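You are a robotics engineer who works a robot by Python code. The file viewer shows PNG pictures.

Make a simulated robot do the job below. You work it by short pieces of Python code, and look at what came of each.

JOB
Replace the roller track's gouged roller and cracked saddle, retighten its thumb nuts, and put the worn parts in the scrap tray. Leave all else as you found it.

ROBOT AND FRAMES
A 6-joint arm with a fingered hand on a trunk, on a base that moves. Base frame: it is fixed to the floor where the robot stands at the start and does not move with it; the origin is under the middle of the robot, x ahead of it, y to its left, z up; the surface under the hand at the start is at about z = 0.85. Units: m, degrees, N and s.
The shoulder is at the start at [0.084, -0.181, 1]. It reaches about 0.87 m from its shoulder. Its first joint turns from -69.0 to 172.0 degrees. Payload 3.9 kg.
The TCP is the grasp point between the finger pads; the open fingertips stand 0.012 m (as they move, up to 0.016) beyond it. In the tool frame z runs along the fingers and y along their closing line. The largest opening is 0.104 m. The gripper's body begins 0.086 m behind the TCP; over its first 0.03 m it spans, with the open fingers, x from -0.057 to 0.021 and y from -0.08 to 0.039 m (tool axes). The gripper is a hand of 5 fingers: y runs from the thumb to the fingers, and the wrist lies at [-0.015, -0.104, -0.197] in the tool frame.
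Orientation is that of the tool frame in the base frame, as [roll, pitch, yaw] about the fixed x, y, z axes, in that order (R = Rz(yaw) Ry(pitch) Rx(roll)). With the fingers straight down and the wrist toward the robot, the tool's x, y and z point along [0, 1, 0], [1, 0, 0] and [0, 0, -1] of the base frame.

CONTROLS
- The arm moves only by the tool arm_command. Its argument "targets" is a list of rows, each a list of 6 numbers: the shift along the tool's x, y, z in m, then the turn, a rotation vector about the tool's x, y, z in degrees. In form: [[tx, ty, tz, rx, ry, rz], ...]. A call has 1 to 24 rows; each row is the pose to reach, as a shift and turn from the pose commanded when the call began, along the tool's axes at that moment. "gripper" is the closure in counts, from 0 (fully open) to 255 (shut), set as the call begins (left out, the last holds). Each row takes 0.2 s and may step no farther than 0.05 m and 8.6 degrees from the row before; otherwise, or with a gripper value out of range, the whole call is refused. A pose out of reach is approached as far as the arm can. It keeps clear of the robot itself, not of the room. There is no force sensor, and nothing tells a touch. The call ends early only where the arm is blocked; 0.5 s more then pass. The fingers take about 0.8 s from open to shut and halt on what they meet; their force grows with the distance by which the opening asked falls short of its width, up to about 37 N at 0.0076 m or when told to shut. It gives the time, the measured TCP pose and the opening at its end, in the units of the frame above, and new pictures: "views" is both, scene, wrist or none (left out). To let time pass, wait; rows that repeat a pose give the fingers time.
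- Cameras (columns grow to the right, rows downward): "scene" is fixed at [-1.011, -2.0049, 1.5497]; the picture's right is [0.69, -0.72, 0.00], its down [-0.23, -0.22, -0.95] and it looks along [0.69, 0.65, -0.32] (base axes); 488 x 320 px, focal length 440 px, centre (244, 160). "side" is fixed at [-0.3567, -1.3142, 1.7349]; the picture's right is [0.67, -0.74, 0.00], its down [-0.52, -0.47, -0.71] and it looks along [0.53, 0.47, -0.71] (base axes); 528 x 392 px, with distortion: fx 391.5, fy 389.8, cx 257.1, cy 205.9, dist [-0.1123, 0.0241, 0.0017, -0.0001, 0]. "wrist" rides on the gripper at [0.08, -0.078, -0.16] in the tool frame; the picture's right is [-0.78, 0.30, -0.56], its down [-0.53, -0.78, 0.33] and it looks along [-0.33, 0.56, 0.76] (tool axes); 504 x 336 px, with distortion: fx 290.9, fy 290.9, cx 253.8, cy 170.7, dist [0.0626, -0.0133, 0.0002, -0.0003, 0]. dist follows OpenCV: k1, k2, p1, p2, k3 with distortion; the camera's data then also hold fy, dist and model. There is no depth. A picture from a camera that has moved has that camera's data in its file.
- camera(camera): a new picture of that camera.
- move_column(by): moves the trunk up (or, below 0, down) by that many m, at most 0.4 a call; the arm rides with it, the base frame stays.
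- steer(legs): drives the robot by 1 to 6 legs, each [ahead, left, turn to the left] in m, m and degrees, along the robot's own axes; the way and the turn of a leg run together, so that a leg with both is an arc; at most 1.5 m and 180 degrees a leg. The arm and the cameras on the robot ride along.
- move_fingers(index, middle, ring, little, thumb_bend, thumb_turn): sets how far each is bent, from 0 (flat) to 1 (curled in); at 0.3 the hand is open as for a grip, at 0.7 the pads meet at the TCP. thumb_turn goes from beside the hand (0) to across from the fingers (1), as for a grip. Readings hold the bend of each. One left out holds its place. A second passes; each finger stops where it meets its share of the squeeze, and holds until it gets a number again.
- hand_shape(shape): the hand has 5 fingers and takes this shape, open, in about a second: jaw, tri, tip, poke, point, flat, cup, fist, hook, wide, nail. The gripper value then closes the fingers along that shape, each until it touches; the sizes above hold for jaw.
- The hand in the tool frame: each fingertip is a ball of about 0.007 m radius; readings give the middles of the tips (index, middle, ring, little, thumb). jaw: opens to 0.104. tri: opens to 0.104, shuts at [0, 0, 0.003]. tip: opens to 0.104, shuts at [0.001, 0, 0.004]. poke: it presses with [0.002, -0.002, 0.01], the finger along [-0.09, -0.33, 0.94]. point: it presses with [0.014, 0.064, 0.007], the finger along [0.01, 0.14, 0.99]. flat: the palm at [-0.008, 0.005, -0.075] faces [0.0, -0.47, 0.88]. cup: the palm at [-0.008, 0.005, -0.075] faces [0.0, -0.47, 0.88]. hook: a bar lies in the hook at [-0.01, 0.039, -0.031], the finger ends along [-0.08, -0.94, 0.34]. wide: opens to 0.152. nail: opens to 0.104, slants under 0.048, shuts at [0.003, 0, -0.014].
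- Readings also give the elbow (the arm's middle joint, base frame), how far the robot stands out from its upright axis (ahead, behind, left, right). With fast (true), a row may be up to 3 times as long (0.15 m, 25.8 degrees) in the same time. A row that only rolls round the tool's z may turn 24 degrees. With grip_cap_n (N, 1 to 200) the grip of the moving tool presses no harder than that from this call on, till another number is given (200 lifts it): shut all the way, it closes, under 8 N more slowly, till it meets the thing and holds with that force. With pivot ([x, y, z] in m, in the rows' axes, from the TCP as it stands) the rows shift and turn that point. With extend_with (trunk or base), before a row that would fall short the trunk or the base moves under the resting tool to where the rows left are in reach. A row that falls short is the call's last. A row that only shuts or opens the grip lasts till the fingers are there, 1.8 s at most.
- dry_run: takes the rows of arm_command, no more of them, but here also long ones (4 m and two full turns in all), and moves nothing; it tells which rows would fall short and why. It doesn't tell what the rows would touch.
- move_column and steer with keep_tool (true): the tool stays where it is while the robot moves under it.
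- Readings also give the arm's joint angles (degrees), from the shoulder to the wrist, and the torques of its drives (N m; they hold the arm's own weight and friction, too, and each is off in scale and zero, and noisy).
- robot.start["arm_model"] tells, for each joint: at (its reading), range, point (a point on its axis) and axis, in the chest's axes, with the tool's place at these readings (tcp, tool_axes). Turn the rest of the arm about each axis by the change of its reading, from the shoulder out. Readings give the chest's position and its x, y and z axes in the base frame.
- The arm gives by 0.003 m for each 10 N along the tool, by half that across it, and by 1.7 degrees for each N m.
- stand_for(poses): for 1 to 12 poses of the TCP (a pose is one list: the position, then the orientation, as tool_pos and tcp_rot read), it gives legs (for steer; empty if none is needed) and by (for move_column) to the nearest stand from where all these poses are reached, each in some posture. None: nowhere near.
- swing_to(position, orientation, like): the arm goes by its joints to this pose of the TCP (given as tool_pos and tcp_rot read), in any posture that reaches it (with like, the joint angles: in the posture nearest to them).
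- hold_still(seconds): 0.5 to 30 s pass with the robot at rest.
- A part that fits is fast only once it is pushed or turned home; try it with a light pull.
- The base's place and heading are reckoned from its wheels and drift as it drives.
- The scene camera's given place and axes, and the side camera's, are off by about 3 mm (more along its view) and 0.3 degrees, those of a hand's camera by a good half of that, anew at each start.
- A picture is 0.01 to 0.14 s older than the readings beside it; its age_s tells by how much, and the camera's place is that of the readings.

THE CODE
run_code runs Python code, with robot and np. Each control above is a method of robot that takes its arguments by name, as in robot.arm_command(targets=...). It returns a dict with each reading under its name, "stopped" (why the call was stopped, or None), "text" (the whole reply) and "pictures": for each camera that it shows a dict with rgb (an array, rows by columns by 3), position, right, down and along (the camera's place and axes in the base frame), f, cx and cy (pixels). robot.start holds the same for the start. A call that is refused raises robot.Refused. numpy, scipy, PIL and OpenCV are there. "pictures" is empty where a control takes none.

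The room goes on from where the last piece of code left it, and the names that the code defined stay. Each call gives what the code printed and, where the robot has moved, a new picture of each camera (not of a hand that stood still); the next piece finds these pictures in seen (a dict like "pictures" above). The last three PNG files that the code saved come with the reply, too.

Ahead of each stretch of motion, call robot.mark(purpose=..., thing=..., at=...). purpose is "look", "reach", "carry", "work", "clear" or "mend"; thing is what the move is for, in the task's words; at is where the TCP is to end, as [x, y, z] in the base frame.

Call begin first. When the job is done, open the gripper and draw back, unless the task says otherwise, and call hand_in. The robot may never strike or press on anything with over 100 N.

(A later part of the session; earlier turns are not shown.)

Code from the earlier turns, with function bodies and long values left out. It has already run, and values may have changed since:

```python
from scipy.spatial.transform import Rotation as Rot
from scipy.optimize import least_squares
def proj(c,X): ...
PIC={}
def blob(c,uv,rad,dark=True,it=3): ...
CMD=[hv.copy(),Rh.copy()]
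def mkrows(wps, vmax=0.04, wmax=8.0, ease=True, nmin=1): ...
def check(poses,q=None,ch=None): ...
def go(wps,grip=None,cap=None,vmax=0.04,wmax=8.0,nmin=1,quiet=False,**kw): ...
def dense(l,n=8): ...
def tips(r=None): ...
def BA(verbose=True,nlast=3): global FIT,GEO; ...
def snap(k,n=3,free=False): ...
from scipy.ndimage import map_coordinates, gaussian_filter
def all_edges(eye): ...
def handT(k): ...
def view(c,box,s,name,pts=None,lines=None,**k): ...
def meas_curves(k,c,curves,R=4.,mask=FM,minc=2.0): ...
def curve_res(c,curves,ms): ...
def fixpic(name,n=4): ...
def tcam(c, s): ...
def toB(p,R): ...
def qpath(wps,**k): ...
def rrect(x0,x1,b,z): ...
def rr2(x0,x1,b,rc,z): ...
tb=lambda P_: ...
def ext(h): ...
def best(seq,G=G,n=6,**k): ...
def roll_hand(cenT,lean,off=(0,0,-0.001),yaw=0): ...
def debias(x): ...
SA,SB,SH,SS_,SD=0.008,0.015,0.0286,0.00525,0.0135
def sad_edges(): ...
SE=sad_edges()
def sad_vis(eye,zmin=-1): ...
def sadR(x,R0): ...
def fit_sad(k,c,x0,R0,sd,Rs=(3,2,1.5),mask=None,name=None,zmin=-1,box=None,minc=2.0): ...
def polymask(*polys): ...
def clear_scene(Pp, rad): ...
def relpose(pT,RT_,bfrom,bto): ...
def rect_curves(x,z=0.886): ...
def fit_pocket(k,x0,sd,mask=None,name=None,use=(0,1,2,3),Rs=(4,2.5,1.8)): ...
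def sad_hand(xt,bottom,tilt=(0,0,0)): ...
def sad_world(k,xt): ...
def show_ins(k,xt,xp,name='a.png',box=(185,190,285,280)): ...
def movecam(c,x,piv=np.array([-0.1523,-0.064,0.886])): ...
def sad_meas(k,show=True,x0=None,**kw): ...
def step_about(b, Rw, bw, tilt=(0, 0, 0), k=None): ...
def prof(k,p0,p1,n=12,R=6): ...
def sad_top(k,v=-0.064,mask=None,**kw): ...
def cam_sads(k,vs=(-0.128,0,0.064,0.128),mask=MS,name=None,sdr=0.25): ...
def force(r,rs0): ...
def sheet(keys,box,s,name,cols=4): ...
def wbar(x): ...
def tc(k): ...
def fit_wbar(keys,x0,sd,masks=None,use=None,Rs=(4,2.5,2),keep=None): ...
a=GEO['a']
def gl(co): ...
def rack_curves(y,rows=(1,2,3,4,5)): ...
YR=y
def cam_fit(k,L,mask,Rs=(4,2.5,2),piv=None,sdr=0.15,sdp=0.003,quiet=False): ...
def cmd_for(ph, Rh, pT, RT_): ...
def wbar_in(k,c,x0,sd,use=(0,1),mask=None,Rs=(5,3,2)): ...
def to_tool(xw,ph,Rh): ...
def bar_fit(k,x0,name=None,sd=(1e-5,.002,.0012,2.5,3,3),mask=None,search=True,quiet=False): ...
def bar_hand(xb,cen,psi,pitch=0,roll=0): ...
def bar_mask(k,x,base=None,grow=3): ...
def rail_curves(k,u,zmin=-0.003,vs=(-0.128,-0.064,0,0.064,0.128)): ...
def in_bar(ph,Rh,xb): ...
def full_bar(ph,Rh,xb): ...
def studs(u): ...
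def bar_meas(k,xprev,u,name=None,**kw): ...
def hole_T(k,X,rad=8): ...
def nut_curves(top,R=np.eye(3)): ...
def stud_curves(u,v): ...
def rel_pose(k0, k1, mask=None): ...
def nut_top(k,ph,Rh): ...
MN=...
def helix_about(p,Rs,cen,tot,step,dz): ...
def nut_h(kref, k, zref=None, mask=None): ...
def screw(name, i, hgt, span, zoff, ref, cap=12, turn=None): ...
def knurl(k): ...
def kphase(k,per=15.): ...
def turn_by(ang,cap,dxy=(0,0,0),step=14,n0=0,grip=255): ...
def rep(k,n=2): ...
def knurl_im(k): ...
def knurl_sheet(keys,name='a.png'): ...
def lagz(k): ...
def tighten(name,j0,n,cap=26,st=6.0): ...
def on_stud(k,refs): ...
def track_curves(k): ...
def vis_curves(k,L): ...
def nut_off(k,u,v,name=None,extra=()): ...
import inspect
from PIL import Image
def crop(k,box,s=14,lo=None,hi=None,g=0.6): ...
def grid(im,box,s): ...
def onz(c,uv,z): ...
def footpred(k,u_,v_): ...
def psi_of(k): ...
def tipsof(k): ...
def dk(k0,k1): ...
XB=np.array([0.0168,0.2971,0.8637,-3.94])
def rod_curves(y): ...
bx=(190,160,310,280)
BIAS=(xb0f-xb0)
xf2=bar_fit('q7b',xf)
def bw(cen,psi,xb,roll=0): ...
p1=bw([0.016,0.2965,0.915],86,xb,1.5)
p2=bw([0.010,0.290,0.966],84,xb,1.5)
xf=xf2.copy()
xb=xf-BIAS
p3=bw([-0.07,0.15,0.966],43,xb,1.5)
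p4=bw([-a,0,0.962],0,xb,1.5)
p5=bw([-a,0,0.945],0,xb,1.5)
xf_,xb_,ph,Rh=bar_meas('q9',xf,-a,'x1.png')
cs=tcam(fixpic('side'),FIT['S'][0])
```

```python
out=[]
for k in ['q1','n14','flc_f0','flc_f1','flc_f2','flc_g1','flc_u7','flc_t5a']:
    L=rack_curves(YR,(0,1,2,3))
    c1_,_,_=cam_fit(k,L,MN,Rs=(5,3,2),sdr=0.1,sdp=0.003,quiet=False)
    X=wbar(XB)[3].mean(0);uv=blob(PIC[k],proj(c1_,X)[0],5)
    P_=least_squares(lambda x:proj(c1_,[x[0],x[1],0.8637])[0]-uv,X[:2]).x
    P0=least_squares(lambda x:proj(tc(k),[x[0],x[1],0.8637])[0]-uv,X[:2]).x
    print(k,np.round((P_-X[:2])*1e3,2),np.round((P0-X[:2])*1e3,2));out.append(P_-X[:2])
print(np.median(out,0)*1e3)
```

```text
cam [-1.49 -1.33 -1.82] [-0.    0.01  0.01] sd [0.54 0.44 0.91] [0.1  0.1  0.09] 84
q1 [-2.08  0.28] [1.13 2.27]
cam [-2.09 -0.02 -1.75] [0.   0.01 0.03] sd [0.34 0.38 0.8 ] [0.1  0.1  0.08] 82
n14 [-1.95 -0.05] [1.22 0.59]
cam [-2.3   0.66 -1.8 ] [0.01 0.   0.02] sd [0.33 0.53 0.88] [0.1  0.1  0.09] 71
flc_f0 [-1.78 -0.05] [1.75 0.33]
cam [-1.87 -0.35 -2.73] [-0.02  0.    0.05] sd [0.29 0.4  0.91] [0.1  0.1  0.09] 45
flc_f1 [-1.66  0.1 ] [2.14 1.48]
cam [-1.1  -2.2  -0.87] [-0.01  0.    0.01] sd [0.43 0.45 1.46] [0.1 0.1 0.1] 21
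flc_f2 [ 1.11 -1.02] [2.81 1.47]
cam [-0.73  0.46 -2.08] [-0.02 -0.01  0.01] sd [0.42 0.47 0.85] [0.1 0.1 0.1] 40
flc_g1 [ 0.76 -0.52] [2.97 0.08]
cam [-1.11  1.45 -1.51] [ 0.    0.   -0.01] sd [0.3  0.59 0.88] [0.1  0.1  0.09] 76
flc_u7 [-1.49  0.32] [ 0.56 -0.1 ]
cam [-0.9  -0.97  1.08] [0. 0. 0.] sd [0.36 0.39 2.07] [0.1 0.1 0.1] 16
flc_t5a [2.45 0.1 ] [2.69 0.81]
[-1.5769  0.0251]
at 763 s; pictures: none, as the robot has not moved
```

```python
xf=xf_.copy();xf[0]=0.0024
xf_,xb_,ph,Rh=bar_meas('q9',xf,-a)
def fixdepth(xb,z):
    x=xb.copy();x[1]+=(z-x[2])*0.4875;x[2]=z;return x
xb=fixdepth(xb_,-0.0006);print(np.round(xb*[1e3,1e3,1e3,1,1,1],2),np.round((in_bar(ph,Rh,xb)-[[-a,0.178,0.9255],[-a,-0.178,0.9255]])*1e3,1).tolist())
pT,RT_=bar_hand(xb,[-a,0,0.9355],0,0,0.5)
pc,Rc=cmd_for(ph,Rh,pT,RT_);print(np.round((pc-CMD[0])*1e3,1),np.round(Rot.from_matrix(Rc@CMD[1].T).as_rotvec(degrees=True),2))
r=go([(pc+[0,0,0.004],Rc),(pc,Rc)],vmax=0.004,wmax=1)
snap('q10',4)
xf_,xb_,ph,Rh=bar_meas('q10',xf_,-a,'x1.png')
xb=fixdepth(xb_,-0.0006);print(np.round(xb*[1e3,1e3,1e3,1,1,1],2),np.round((in_bar(ph,Rh,xb)-[[-a,0.178,0.9255],[-a,-0.178,0.9255]])*1e3,1).tolist())
cs=tcam(fixpic('side',8),FIT['S'][0]);view(cs,(160,195,200,230),30,'x2.png',lines=full_bar(ph,Rh,xb)+studs(-a),ticks=5)
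```

```text
q9 bar [ 2.4   0.79  1.72  2.46  2.99 -0.03] sd [0.01 0.31 0.69 0.41 0.42 0.19] [36 38 42] med 0.13
cam [ 2.19 -1.94  0.67] [0.22 0.01 0.06] sd [0.33 0.15 0.23] [0.13 0.3  0.15] 101
hand [-150.    -2.2  946. ] holes [[3.2, 0.2, 13.1], [2.3, 0.2, 9.7]] lateral if on the stud tops [9.6 7.1]
[ 2.4  -0.45 -0.6   2.42  3.23 -0.09] [[2.3, 0.3, 14.6], [1.5, 0.3, 11.2]]
[ -1.8   0.3 -10.9] [-0.25  1.07  0.14]
t 763.7 stop None dp mm [-0.3  0.7  0.6] dr [ 0.6 -0.1 -0.1] w 0.0187 at [-0.1549 -0.0003  0.934 ]
q10 bar [2.4  0.96 1.97 2.11 3.44 0.02] sd [0.01 0.32 0.71 0.39 0.44 0.2 ] [35 40 47] med 0.14
cam [-0.77 -1.24  0.11] [-0.08  0.    0.12] sd [0.42 0.28 0.86] [0.27 0.3  0.13] 44
hand [-155.1   -2.4  933.7] holes [[-2.0, -0.0, -0.6], [-2.6, -0.0, -1.6]] lateral if on the stud tops [-2.3 -3.4]
[ 2.4  -0.41 -0.6   2.07  3.68 -0.04] [[-2.9, 0.1, 1.1], [-3.6, 0.1, 0.2]]
at 764 s; pictures: scene, wrist, side, x1.png, x2.png
```

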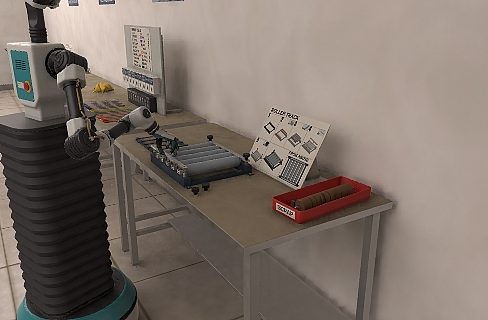

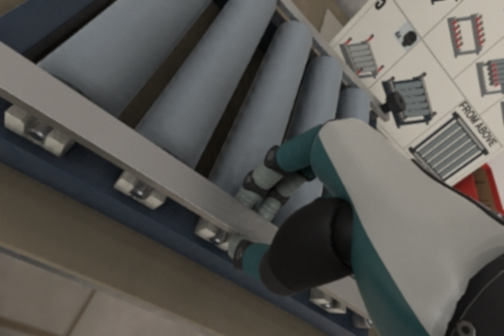

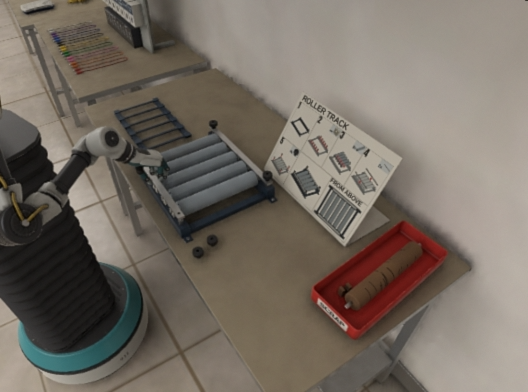

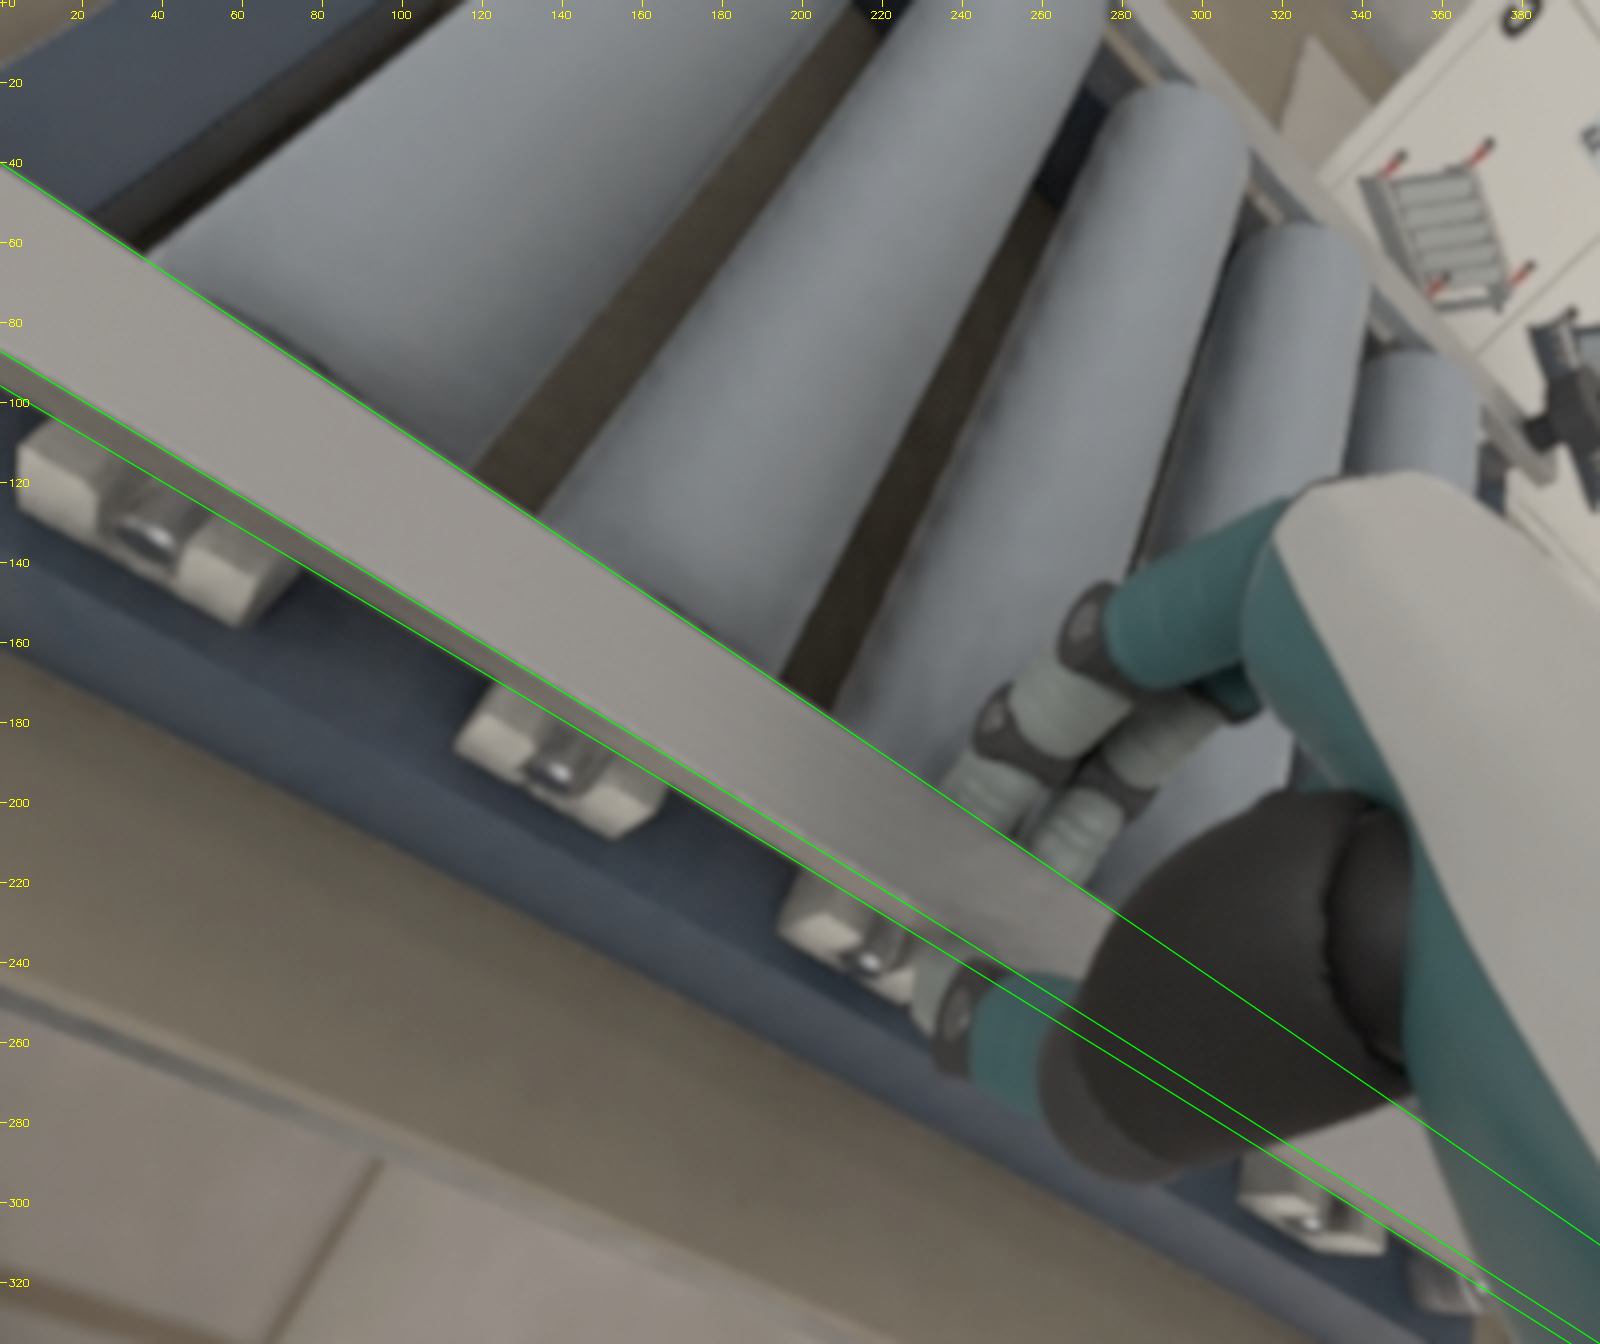

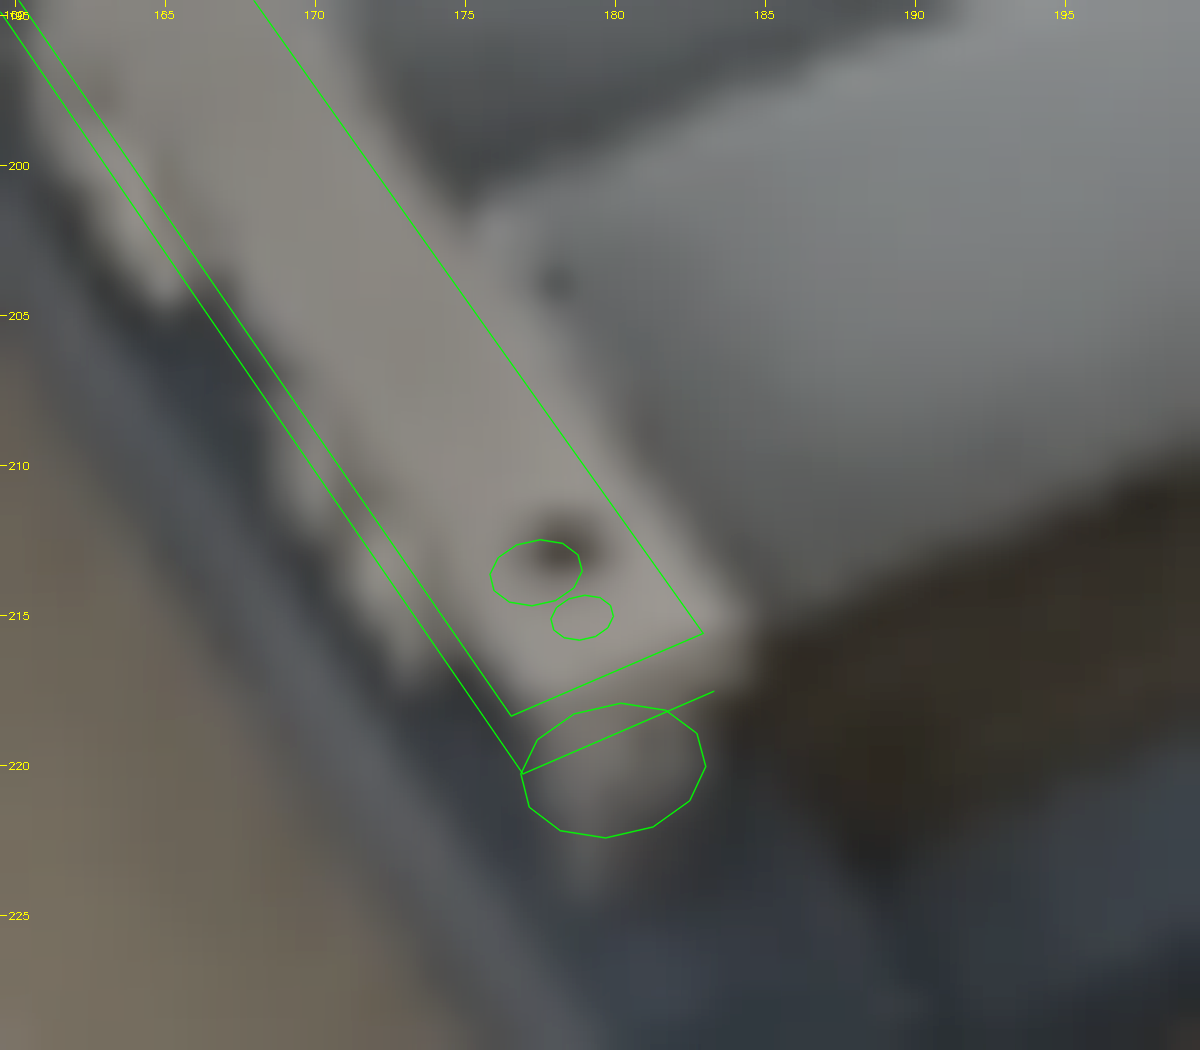

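```python
def cam_fit2(k,L,mask,x0,Rs=(2.5,2,2),sdr=0.2,sdp=0.003):
    c0=tc(k);x=np.array(x0,float);x0=x.copy();piv=handT(k)[0]
    for R_ in Rs:
        ms=meas_curves(k,movecam(c0,x,piv),L,R_,mask,2.0)
        def res(x):
            r=curve_res(movecam(c0,x,piv),L,ms)/max(R_/2,1);return np.r_[np.sign(r)*0.6*np.sqrt(np.log1p((r/0.5)**2)),(x-x0)/np.array([sdp]*3+[sdr]*3)]
        f=least_squares(res,x,x_scale=[.001]*3+[1]*3);x=f.x
    s=np.sqrt(np.diag(np.linalg.inv(f.jac.T@f.jac)))
    print('cam',np.round(x[:3]*1e3,2),np.round(x[3:],2),'sd',np.round(s[:3]*1e3,2),np.round(s[3:],2),len(ms),'med',np.round(np.median(np.abs(curve_res(movecam(c0,x,piv),L,ms))),2))
    ph,Rh=handT(k);R=Rot.from_rotvec(x[3:],degrees=True).as_matrix()
    return movecam(c0,x,piv),piv+R@(ph-piv)+x[:3],R@Rh,x
X9=np.array([0.00219,-0.00194,0.00067,0.22,0.01,0.06])
for k,nm in (('q9','x1.png'),('q10','x2.png')):
    L=rail_curves(k,-a);c1,ph,Rh,x_=cam_fit2(k,L,bar_mask(k,xf_),X9)
    view(c1,(0,90,390,336),4,nm,lines=L+studs(-a),ticks=20)
print(np.round(ph*1e3,1),np.round((in_bar(ph,Rh,xb)-[[-a,0.178,0.9255],[-a,-0.178,0.9255]])*1e3,1).tolist())
```

```text
cam [ 2.2  -2.02  0.73] [0.3  0.02 0.08] sd [0.3  0.14 0.23] [0.11 0.2  0.13] 99 med 0.29
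cam [ 2.77 -1.61  1.64] [0.23 0.01 0.17] sd [0.31 0.17 0.4 ] [0.15 0.2  0.13] 45 med 0.44
[-151.6   -2.7  935.2] [[0.4, -0.2, 3.6], [0.1, -0.2, 0.8]]
at 764 s; pictures: x1.png, x2.png
```

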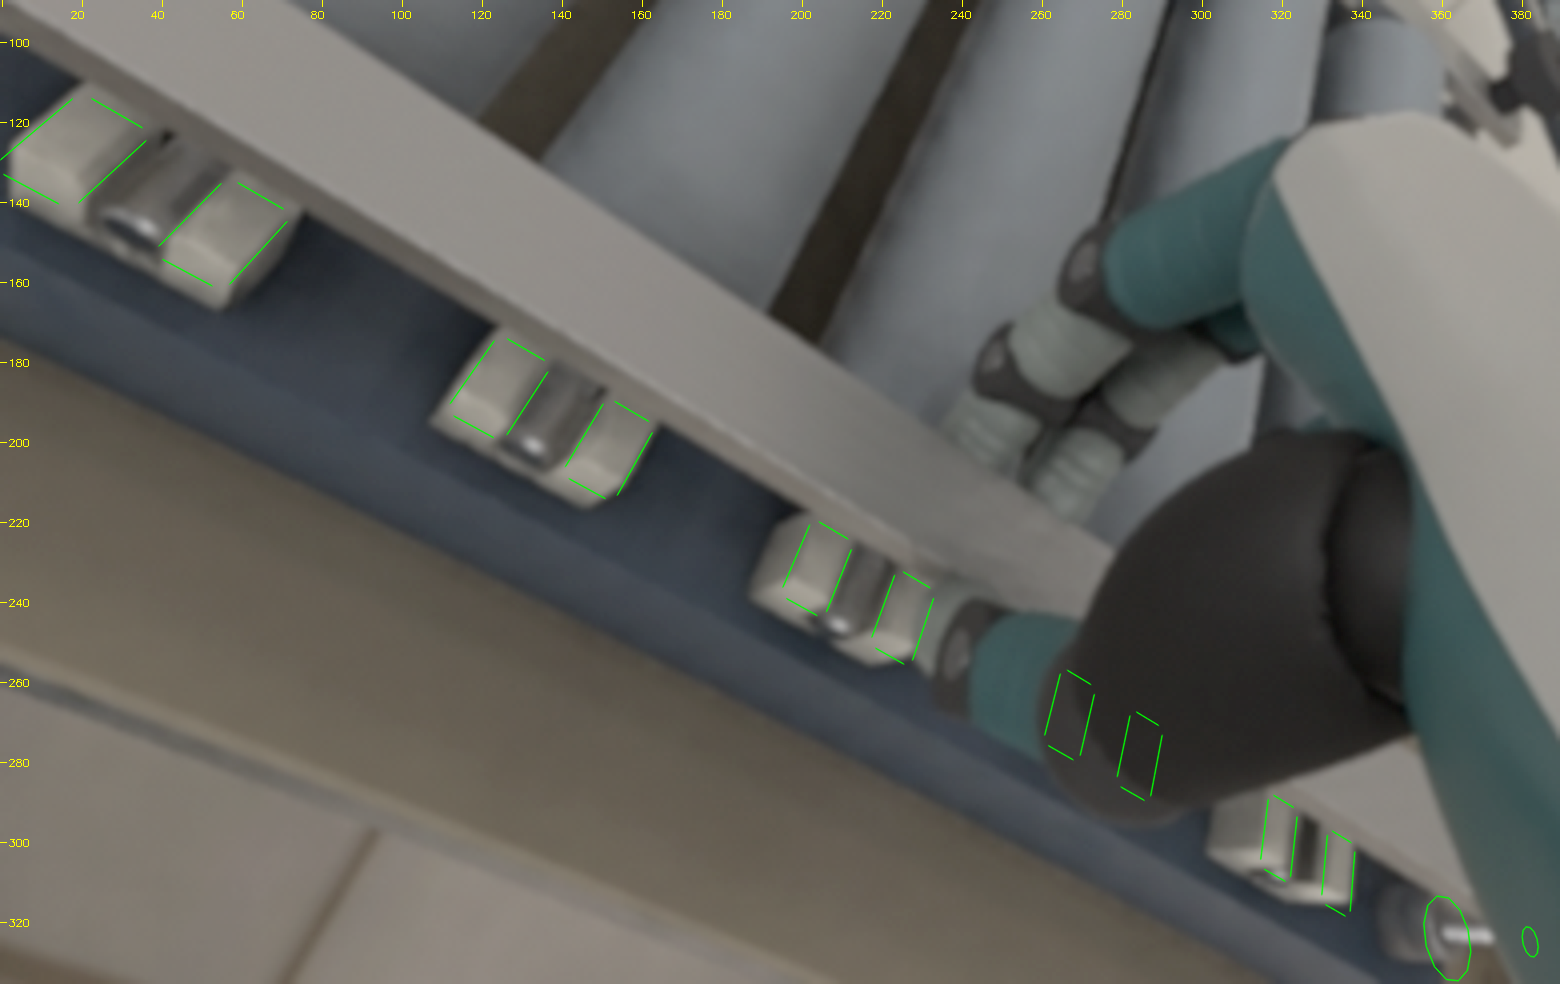

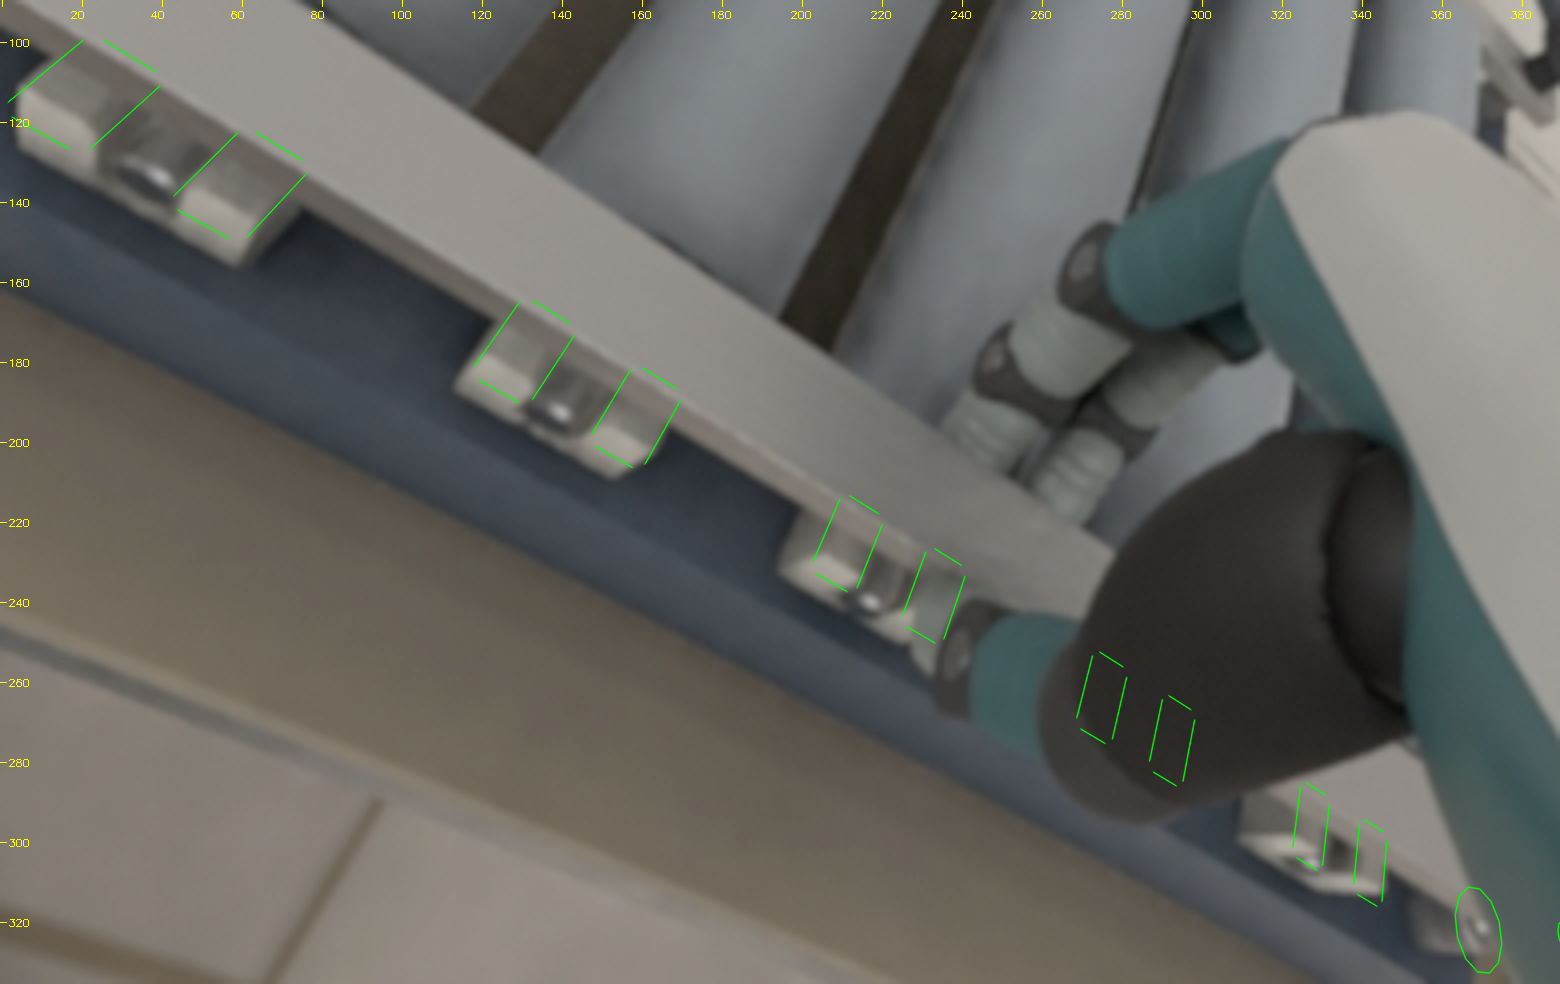

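```python
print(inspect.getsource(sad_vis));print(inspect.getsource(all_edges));print(SA,SB,SH,SD,SE)
for k in ['nb_open','nb_grip','nb_l1','nb_l2']: print(k,np.round(handT(k)[0],4),psi_of(k))
k='q10'
L=rail_curves(k,-a,zmin=-0.02)+track_curves(k)
view(tc(k),(0,40,390,336),4,'x1.png',lines=L+studs(-a),ticks=20)
k='q9'
L=rail_curves(k,-a,zmin=-0.02)+track_curves(k)
view(tc(k),(0,40,390,336),4,'x2.png',lines=L+studs(-a),ticks=20)
```

```text
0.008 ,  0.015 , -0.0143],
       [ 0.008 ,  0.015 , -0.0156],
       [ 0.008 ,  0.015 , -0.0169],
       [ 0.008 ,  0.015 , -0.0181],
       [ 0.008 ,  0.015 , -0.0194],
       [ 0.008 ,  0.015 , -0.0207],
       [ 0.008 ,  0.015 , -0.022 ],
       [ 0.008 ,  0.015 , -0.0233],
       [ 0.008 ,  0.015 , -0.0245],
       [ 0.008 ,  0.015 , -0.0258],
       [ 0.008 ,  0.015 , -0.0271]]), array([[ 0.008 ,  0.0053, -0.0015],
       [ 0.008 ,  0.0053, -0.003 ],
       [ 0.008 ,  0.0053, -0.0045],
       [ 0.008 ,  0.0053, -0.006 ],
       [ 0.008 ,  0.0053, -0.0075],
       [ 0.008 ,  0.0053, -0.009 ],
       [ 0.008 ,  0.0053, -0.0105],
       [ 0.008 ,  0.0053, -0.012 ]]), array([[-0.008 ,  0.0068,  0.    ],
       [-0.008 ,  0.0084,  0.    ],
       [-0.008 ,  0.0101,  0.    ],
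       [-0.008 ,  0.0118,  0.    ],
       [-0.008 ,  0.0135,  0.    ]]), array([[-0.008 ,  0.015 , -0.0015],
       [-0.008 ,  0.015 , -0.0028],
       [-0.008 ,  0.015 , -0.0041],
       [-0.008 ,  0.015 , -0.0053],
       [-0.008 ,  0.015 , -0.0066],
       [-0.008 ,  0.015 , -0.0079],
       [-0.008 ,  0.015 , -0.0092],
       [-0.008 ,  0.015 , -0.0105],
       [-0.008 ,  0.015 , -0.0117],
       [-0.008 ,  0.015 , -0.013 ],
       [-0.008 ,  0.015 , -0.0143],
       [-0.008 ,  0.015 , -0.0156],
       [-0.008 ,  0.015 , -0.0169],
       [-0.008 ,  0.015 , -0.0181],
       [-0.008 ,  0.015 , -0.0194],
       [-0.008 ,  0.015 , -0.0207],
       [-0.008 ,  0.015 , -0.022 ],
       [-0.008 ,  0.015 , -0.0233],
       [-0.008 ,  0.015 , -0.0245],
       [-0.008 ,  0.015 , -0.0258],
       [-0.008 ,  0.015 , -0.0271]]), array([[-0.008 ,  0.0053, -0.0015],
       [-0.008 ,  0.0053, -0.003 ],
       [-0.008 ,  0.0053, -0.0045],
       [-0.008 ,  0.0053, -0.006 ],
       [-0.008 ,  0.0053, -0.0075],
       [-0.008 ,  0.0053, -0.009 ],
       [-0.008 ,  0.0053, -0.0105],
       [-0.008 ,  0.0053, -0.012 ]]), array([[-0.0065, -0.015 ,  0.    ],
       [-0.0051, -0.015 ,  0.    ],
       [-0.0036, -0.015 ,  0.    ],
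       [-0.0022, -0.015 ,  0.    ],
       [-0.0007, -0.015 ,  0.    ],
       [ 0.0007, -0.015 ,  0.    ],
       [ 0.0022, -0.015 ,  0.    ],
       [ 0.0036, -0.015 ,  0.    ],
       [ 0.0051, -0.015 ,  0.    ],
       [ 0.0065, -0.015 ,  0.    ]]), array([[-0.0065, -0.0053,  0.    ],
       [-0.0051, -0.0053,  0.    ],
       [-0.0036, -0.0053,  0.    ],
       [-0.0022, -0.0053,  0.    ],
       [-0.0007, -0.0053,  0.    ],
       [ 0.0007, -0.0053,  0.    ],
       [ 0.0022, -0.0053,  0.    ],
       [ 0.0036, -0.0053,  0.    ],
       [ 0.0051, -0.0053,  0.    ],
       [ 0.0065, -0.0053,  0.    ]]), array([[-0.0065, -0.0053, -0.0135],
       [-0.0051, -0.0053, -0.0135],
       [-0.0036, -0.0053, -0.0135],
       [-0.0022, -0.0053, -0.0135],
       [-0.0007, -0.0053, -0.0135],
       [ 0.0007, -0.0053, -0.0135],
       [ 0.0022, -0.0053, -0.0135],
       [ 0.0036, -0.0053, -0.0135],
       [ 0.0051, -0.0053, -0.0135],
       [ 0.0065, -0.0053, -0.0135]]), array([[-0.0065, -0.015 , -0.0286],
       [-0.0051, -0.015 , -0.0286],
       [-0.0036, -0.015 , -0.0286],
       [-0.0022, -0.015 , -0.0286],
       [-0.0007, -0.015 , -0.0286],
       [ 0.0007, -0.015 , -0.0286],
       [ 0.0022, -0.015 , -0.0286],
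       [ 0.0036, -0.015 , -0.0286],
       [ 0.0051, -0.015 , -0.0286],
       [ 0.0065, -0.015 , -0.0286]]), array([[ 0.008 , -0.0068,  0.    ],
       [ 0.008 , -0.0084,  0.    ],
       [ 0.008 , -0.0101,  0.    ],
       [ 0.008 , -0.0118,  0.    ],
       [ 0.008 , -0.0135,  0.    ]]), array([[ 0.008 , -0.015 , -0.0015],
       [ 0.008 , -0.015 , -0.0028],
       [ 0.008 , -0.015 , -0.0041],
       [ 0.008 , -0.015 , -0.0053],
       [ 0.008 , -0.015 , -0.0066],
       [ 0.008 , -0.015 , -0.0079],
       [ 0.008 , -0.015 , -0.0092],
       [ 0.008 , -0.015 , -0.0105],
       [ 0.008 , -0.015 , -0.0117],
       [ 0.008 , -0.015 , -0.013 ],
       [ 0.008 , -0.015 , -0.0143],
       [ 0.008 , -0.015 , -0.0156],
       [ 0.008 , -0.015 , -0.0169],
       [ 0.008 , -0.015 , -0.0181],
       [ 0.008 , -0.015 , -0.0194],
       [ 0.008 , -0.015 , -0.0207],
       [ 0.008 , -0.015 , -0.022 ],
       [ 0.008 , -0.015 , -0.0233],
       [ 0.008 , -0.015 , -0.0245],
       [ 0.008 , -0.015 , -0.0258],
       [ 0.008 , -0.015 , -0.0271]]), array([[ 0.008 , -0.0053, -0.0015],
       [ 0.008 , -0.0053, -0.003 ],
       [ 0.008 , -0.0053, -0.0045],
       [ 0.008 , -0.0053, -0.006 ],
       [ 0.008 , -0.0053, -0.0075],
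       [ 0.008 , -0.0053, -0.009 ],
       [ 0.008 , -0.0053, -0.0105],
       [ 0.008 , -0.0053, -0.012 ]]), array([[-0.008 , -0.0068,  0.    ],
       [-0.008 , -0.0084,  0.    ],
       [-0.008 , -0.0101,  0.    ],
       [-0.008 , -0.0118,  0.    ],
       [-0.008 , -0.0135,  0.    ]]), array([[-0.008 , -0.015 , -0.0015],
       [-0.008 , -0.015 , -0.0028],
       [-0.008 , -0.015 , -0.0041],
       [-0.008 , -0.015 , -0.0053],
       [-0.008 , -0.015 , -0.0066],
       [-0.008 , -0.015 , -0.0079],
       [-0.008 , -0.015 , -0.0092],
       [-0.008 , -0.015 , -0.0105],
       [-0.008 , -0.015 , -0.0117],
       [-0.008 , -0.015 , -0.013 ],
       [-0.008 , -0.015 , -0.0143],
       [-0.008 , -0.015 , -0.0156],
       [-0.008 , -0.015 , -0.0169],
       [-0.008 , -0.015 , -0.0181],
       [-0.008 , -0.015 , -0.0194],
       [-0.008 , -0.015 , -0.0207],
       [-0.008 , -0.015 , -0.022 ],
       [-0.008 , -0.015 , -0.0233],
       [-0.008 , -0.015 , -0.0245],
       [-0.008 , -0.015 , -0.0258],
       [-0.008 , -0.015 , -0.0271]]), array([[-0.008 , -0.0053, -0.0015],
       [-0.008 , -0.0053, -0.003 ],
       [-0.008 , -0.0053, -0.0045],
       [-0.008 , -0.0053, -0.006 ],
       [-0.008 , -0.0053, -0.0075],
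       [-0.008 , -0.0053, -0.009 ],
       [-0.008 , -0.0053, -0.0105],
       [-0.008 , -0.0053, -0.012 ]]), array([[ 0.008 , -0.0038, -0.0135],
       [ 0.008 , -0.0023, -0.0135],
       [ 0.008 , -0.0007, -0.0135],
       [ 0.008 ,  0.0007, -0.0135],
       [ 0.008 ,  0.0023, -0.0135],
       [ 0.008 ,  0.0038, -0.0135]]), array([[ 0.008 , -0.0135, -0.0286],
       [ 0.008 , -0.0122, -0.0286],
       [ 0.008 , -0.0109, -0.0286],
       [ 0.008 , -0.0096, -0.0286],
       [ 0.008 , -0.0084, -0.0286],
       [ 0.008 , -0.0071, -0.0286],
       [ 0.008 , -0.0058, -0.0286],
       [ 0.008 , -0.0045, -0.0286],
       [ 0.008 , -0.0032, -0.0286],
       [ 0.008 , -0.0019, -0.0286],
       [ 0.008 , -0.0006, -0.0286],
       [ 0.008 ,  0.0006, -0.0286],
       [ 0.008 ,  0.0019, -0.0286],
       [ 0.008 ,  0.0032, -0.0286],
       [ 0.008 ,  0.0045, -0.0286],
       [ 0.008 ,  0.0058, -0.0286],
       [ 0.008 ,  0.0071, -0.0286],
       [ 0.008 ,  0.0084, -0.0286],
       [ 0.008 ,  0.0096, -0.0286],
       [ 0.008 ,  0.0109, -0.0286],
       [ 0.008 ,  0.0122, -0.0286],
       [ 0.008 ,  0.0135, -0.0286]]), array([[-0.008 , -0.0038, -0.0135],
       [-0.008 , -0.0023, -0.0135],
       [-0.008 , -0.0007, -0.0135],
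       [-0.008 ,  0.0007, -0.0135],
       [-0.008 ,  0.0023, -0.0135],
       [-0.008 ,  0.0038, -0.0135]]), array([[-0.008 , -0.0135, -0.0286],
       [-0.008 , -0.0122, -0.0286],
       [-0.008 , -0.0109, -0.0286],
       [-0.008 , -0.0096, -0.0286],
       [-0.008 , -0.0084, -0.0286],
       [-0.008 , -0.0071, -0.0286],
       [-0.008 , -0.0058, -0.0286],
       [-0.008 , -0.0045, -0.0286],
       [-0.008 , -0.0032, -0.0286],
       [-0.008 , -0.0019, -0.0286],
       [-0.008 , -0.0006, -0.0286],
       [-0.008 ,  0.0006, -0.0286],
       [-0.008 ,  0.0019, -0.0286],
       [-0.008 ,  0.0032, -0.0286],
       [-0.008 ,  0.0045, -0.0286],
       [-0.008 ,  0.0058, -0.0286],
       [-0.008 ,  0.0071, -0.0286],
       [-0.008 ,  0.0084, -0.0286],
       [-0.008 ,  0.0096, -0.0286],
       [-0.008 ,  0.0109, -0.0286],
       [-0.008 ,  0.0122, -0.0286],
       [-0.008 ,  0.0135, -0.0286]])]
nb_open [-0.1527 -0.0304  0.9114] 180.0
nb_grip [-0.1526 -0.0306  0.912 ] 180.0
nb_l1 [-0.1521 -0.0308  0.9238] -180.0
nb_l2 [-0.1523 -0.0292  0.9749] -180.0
at 764 s; pictures: x1.png, x2.png
```

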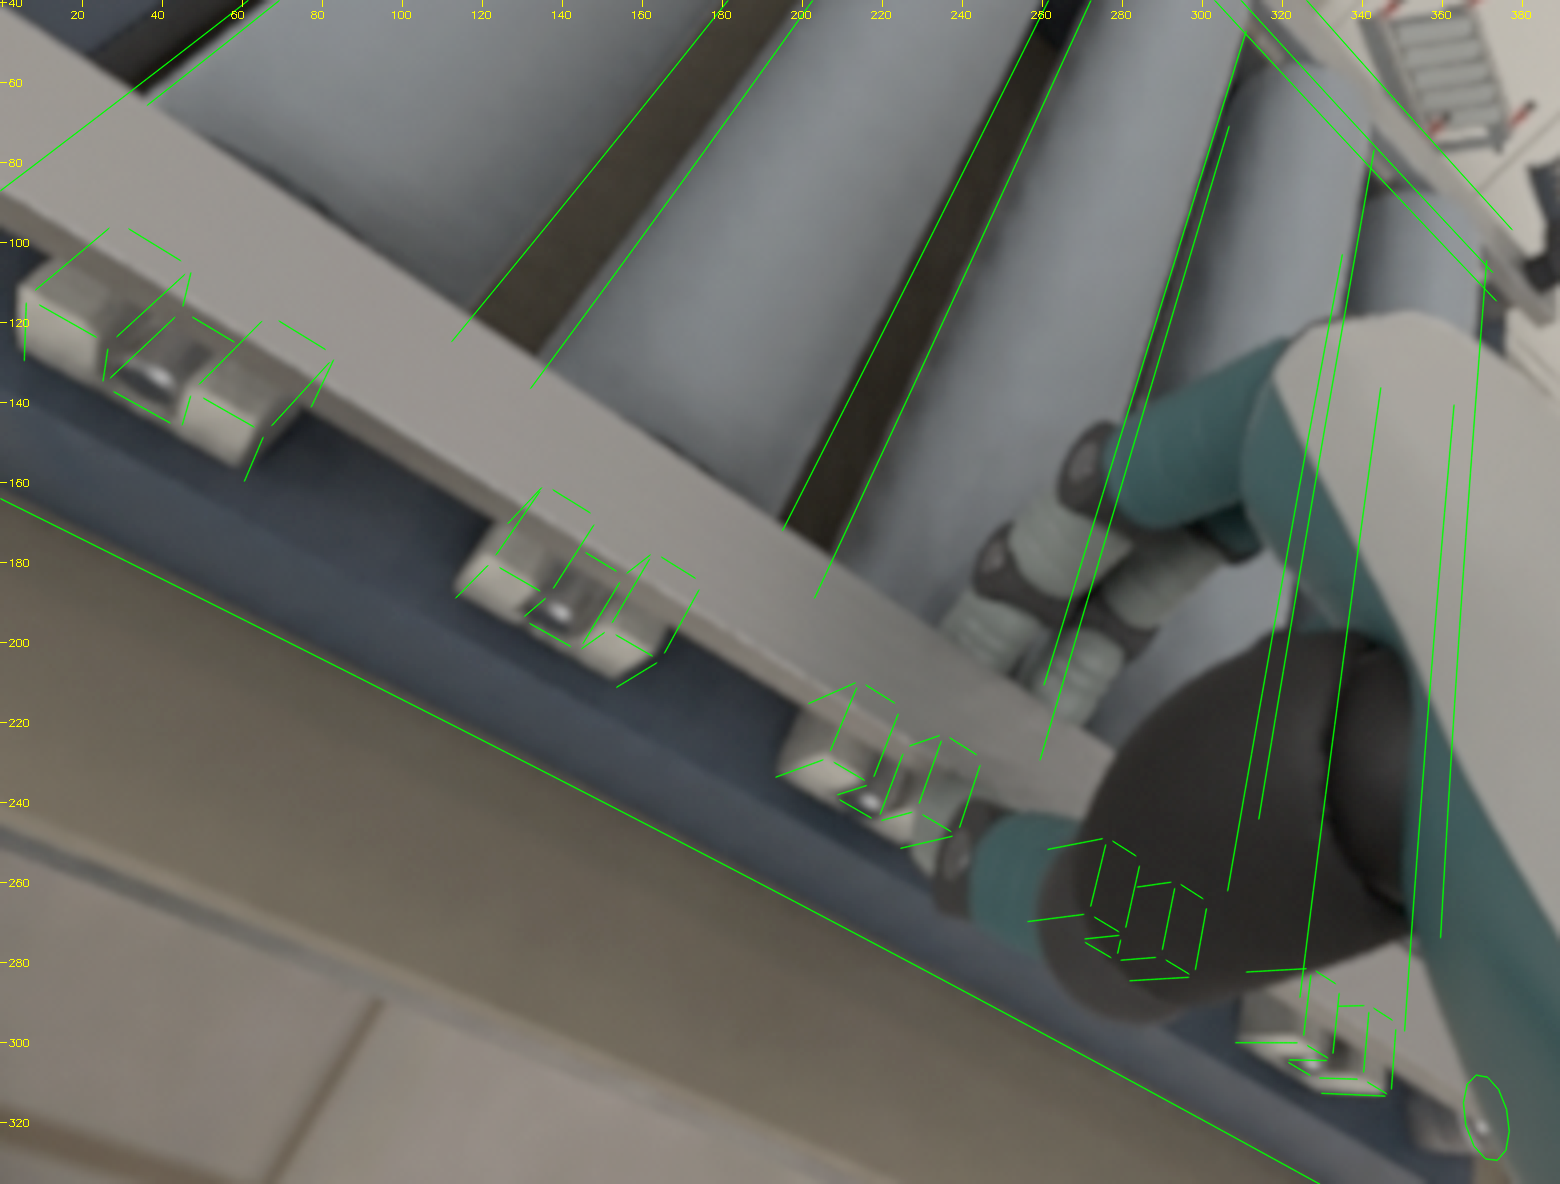

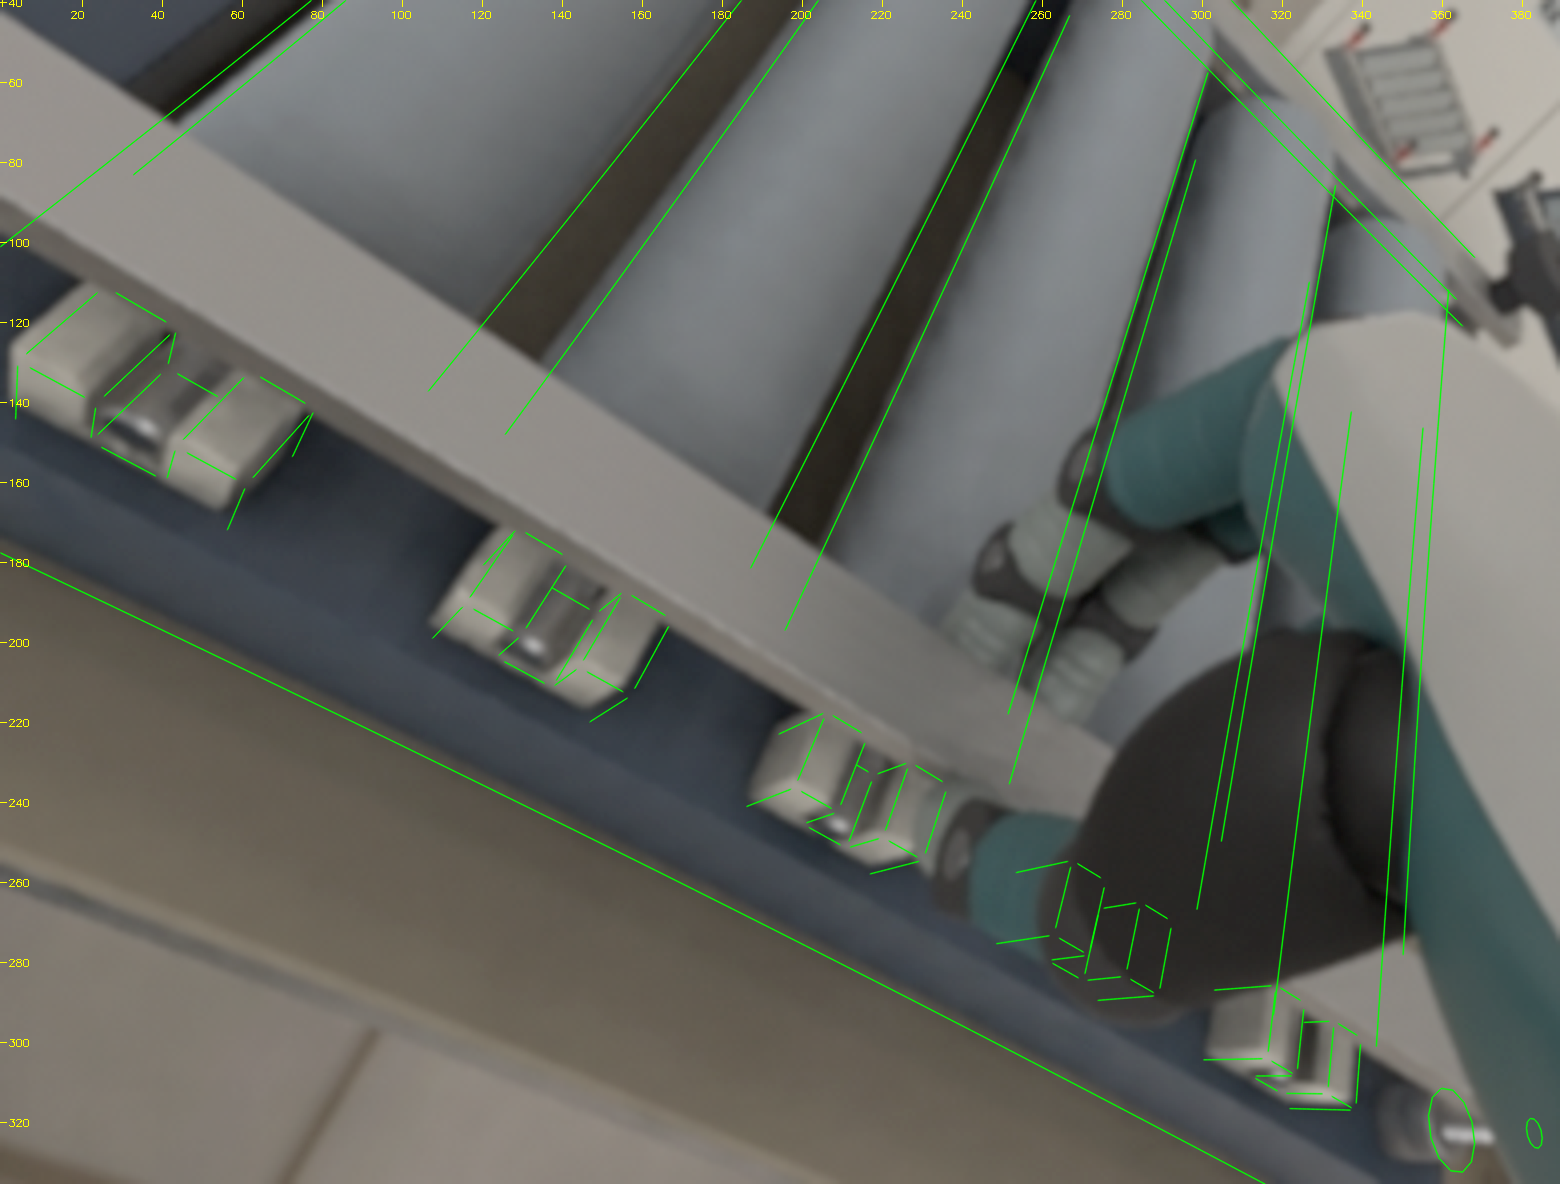

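```python
from scipy.spatial import ConvexHull
def sad_hull(c,v,Hh,du=0.008,dv=0.015,u=-a):
    P8=np.array([[u+su*du,v+sv*dv,0.904-z] for su in (-1,1) for sv in (-1,1) for z in (0,Hh)]);uv=proj(c,P8);hv=ConvexHull(uv).vertices
    return [(hv[i],hv[(i+1)%len(hv)]) for i in range(len(hv))]
def box8(v,Hh,u=-a,du=0.008,dv=0.015): return np.array([[u+su*du,v+sv*dv,0.904-z] for su in (-1,1) for sv in (-1,1) for z in (0,Hh)])
def sil_fit(k,x0,mask,vs=(0.128,0.064,0,-0.128),H0=0.014,fixH=None,sdr=0.15,name=None,u=-a):
    c0=tc(k);piv=handT(k)[0];x=np.r_[x0,H0,0.3];g=gaussian_filter(PIC[k]['rgb'].astype(float).mean(2),0.5)**2.2
    for R_ in (4,3,2,2):
        c=movecam(c0,x[:6],piv);ms=[]
        for v in vs:
            P8=box8(v,x[6],u);cen=proj(c,P8).mean(0)
            for i,j in sad_hull(c,v,x[6],u=u):
                pi_,pj=proj(c,P8[[i,j]]);Ln=np.linalg.norm(pj-pi_)
                if Ln<7: continue
                t=(pj-pi_)/Ln;n=np.array([-t[1],t[0]]);n*=np.sign(n@(pi_-cen))
                for s in np.arange(2.5,Ln-2.4,2.0):
                    f=s/Ln;X=P8[i]*(1-f)+P8[j]*f
                    if abs(X[1]-v)<0.0065: continue
                    p=proj(c,X)[0]
                    if not(3<p[0]<500 and 3<p[1]<332) or mask[int(p[1]),int(p[0])]==0: continue
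                    ts=np.arange(-R_,R_+.01,0.25);pr=map_coordinates(g,[p[1]+ts*n[1],p[0]+ts*n[0]],order=1)
                    gr=-np.gradient(pr);m=np.argmax(gr)
                    if m in (0,len(ts)-1) or pr[0]<2.0*pr[-1]: continue
                    w=np.clip(gr-0.5*gr[m],0,None);ms.append((v,i,j,f,p+n*(w@ts/w.sum()),n))
        def res(x):
            c=movecam(c0,x[:6],piv);X=np.array([(lambda P:P[i]*(1-f)+P[j]*f)(box8(v,x[6],u)) for v,i,j,f,p,n in ms])
            r=((np.array([m[4] for m in ms])-proj(c,X))*np.array([m[5] for m in ms])).sum(1)-x[7];res.r=r
            return np.r_[np.sign(r)*1.2*np.sqrt(np.log1p((r/0.5)**2)),x[:6]/np.array([.004]*3+[sdr]*3),(x[6]-(fixH or H0))/(1e-5 if fixH else 0.005),x[7]/0.3]
        f=least_squares(res,x,x_scale=[.001]*3+[.1]*3+[.001,.1]);x=f.x
    s=np.sqrt(np.diag(np.linalg.inv(f.jac.T@f.jac)));sc=np.array([1e3]*3+[1]*3+[1e3,1]);res(x)
    print(k,np.round(x*sc,2),'sd',np.round(s*sc,2),len(ms),'med',np.round(np.median(np.abs(res.r)),2))
    c=movecam(c0,x[:6],piv);ph,Rh=handT(k);R=Rot.from_rotvec(x[3:6],degrees=True).as_matrix()
    if name:
        L=[np.array(dense(box8(v,x[6],u)[[i,j]],4)) for v in vs for i,j in sad_hull(c,v,x[6],u=u)]
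        view(c,(0,90,390,336),4,name,lines=L+studs(u)+track_curves(k),ticks=20)
    return c,ph+x[:3],R@Rh,x
for k,nm in (('q9','x1.png'),('q10','x2.png')):
    c1,ph,Rh,x_=sil_fit(k,[0,-0.0018,0,0,0,0],bar_mask(k,xf_,grow=2),name=nm)
    print(np.round(ph*1e3,1))
print(np.round((in_bar(ph,Rh,xb)-[[-a,0.178,0.9255],[-a,-0.178,0.9255]])*1e3,1).tolist())
```

```text
q9 [-0.79 -1.72 -0.25 -0.1  -0.02  0.18 16.95 -0.57] sd [0.18 0.09 0.23 0.07 0.15 0.04 0.45 0.1 ] 93 med 0.12
[-153.    -2.   945.1]
q10 [-0.25 -1.29 -0.18 -0.04 -0.01  0.2  17.72 -0.51] sd [0.16 0.11 0.43 0.1  0.15 0.04 0.52 0.14] 75 med 0.12
[-154.6   -2.4  933.4]
[[-2.7, 0.0, 1.0], [-2.8, 0.0, -0.2]]
at 764 s; pictures: x1.png, x2.png
```

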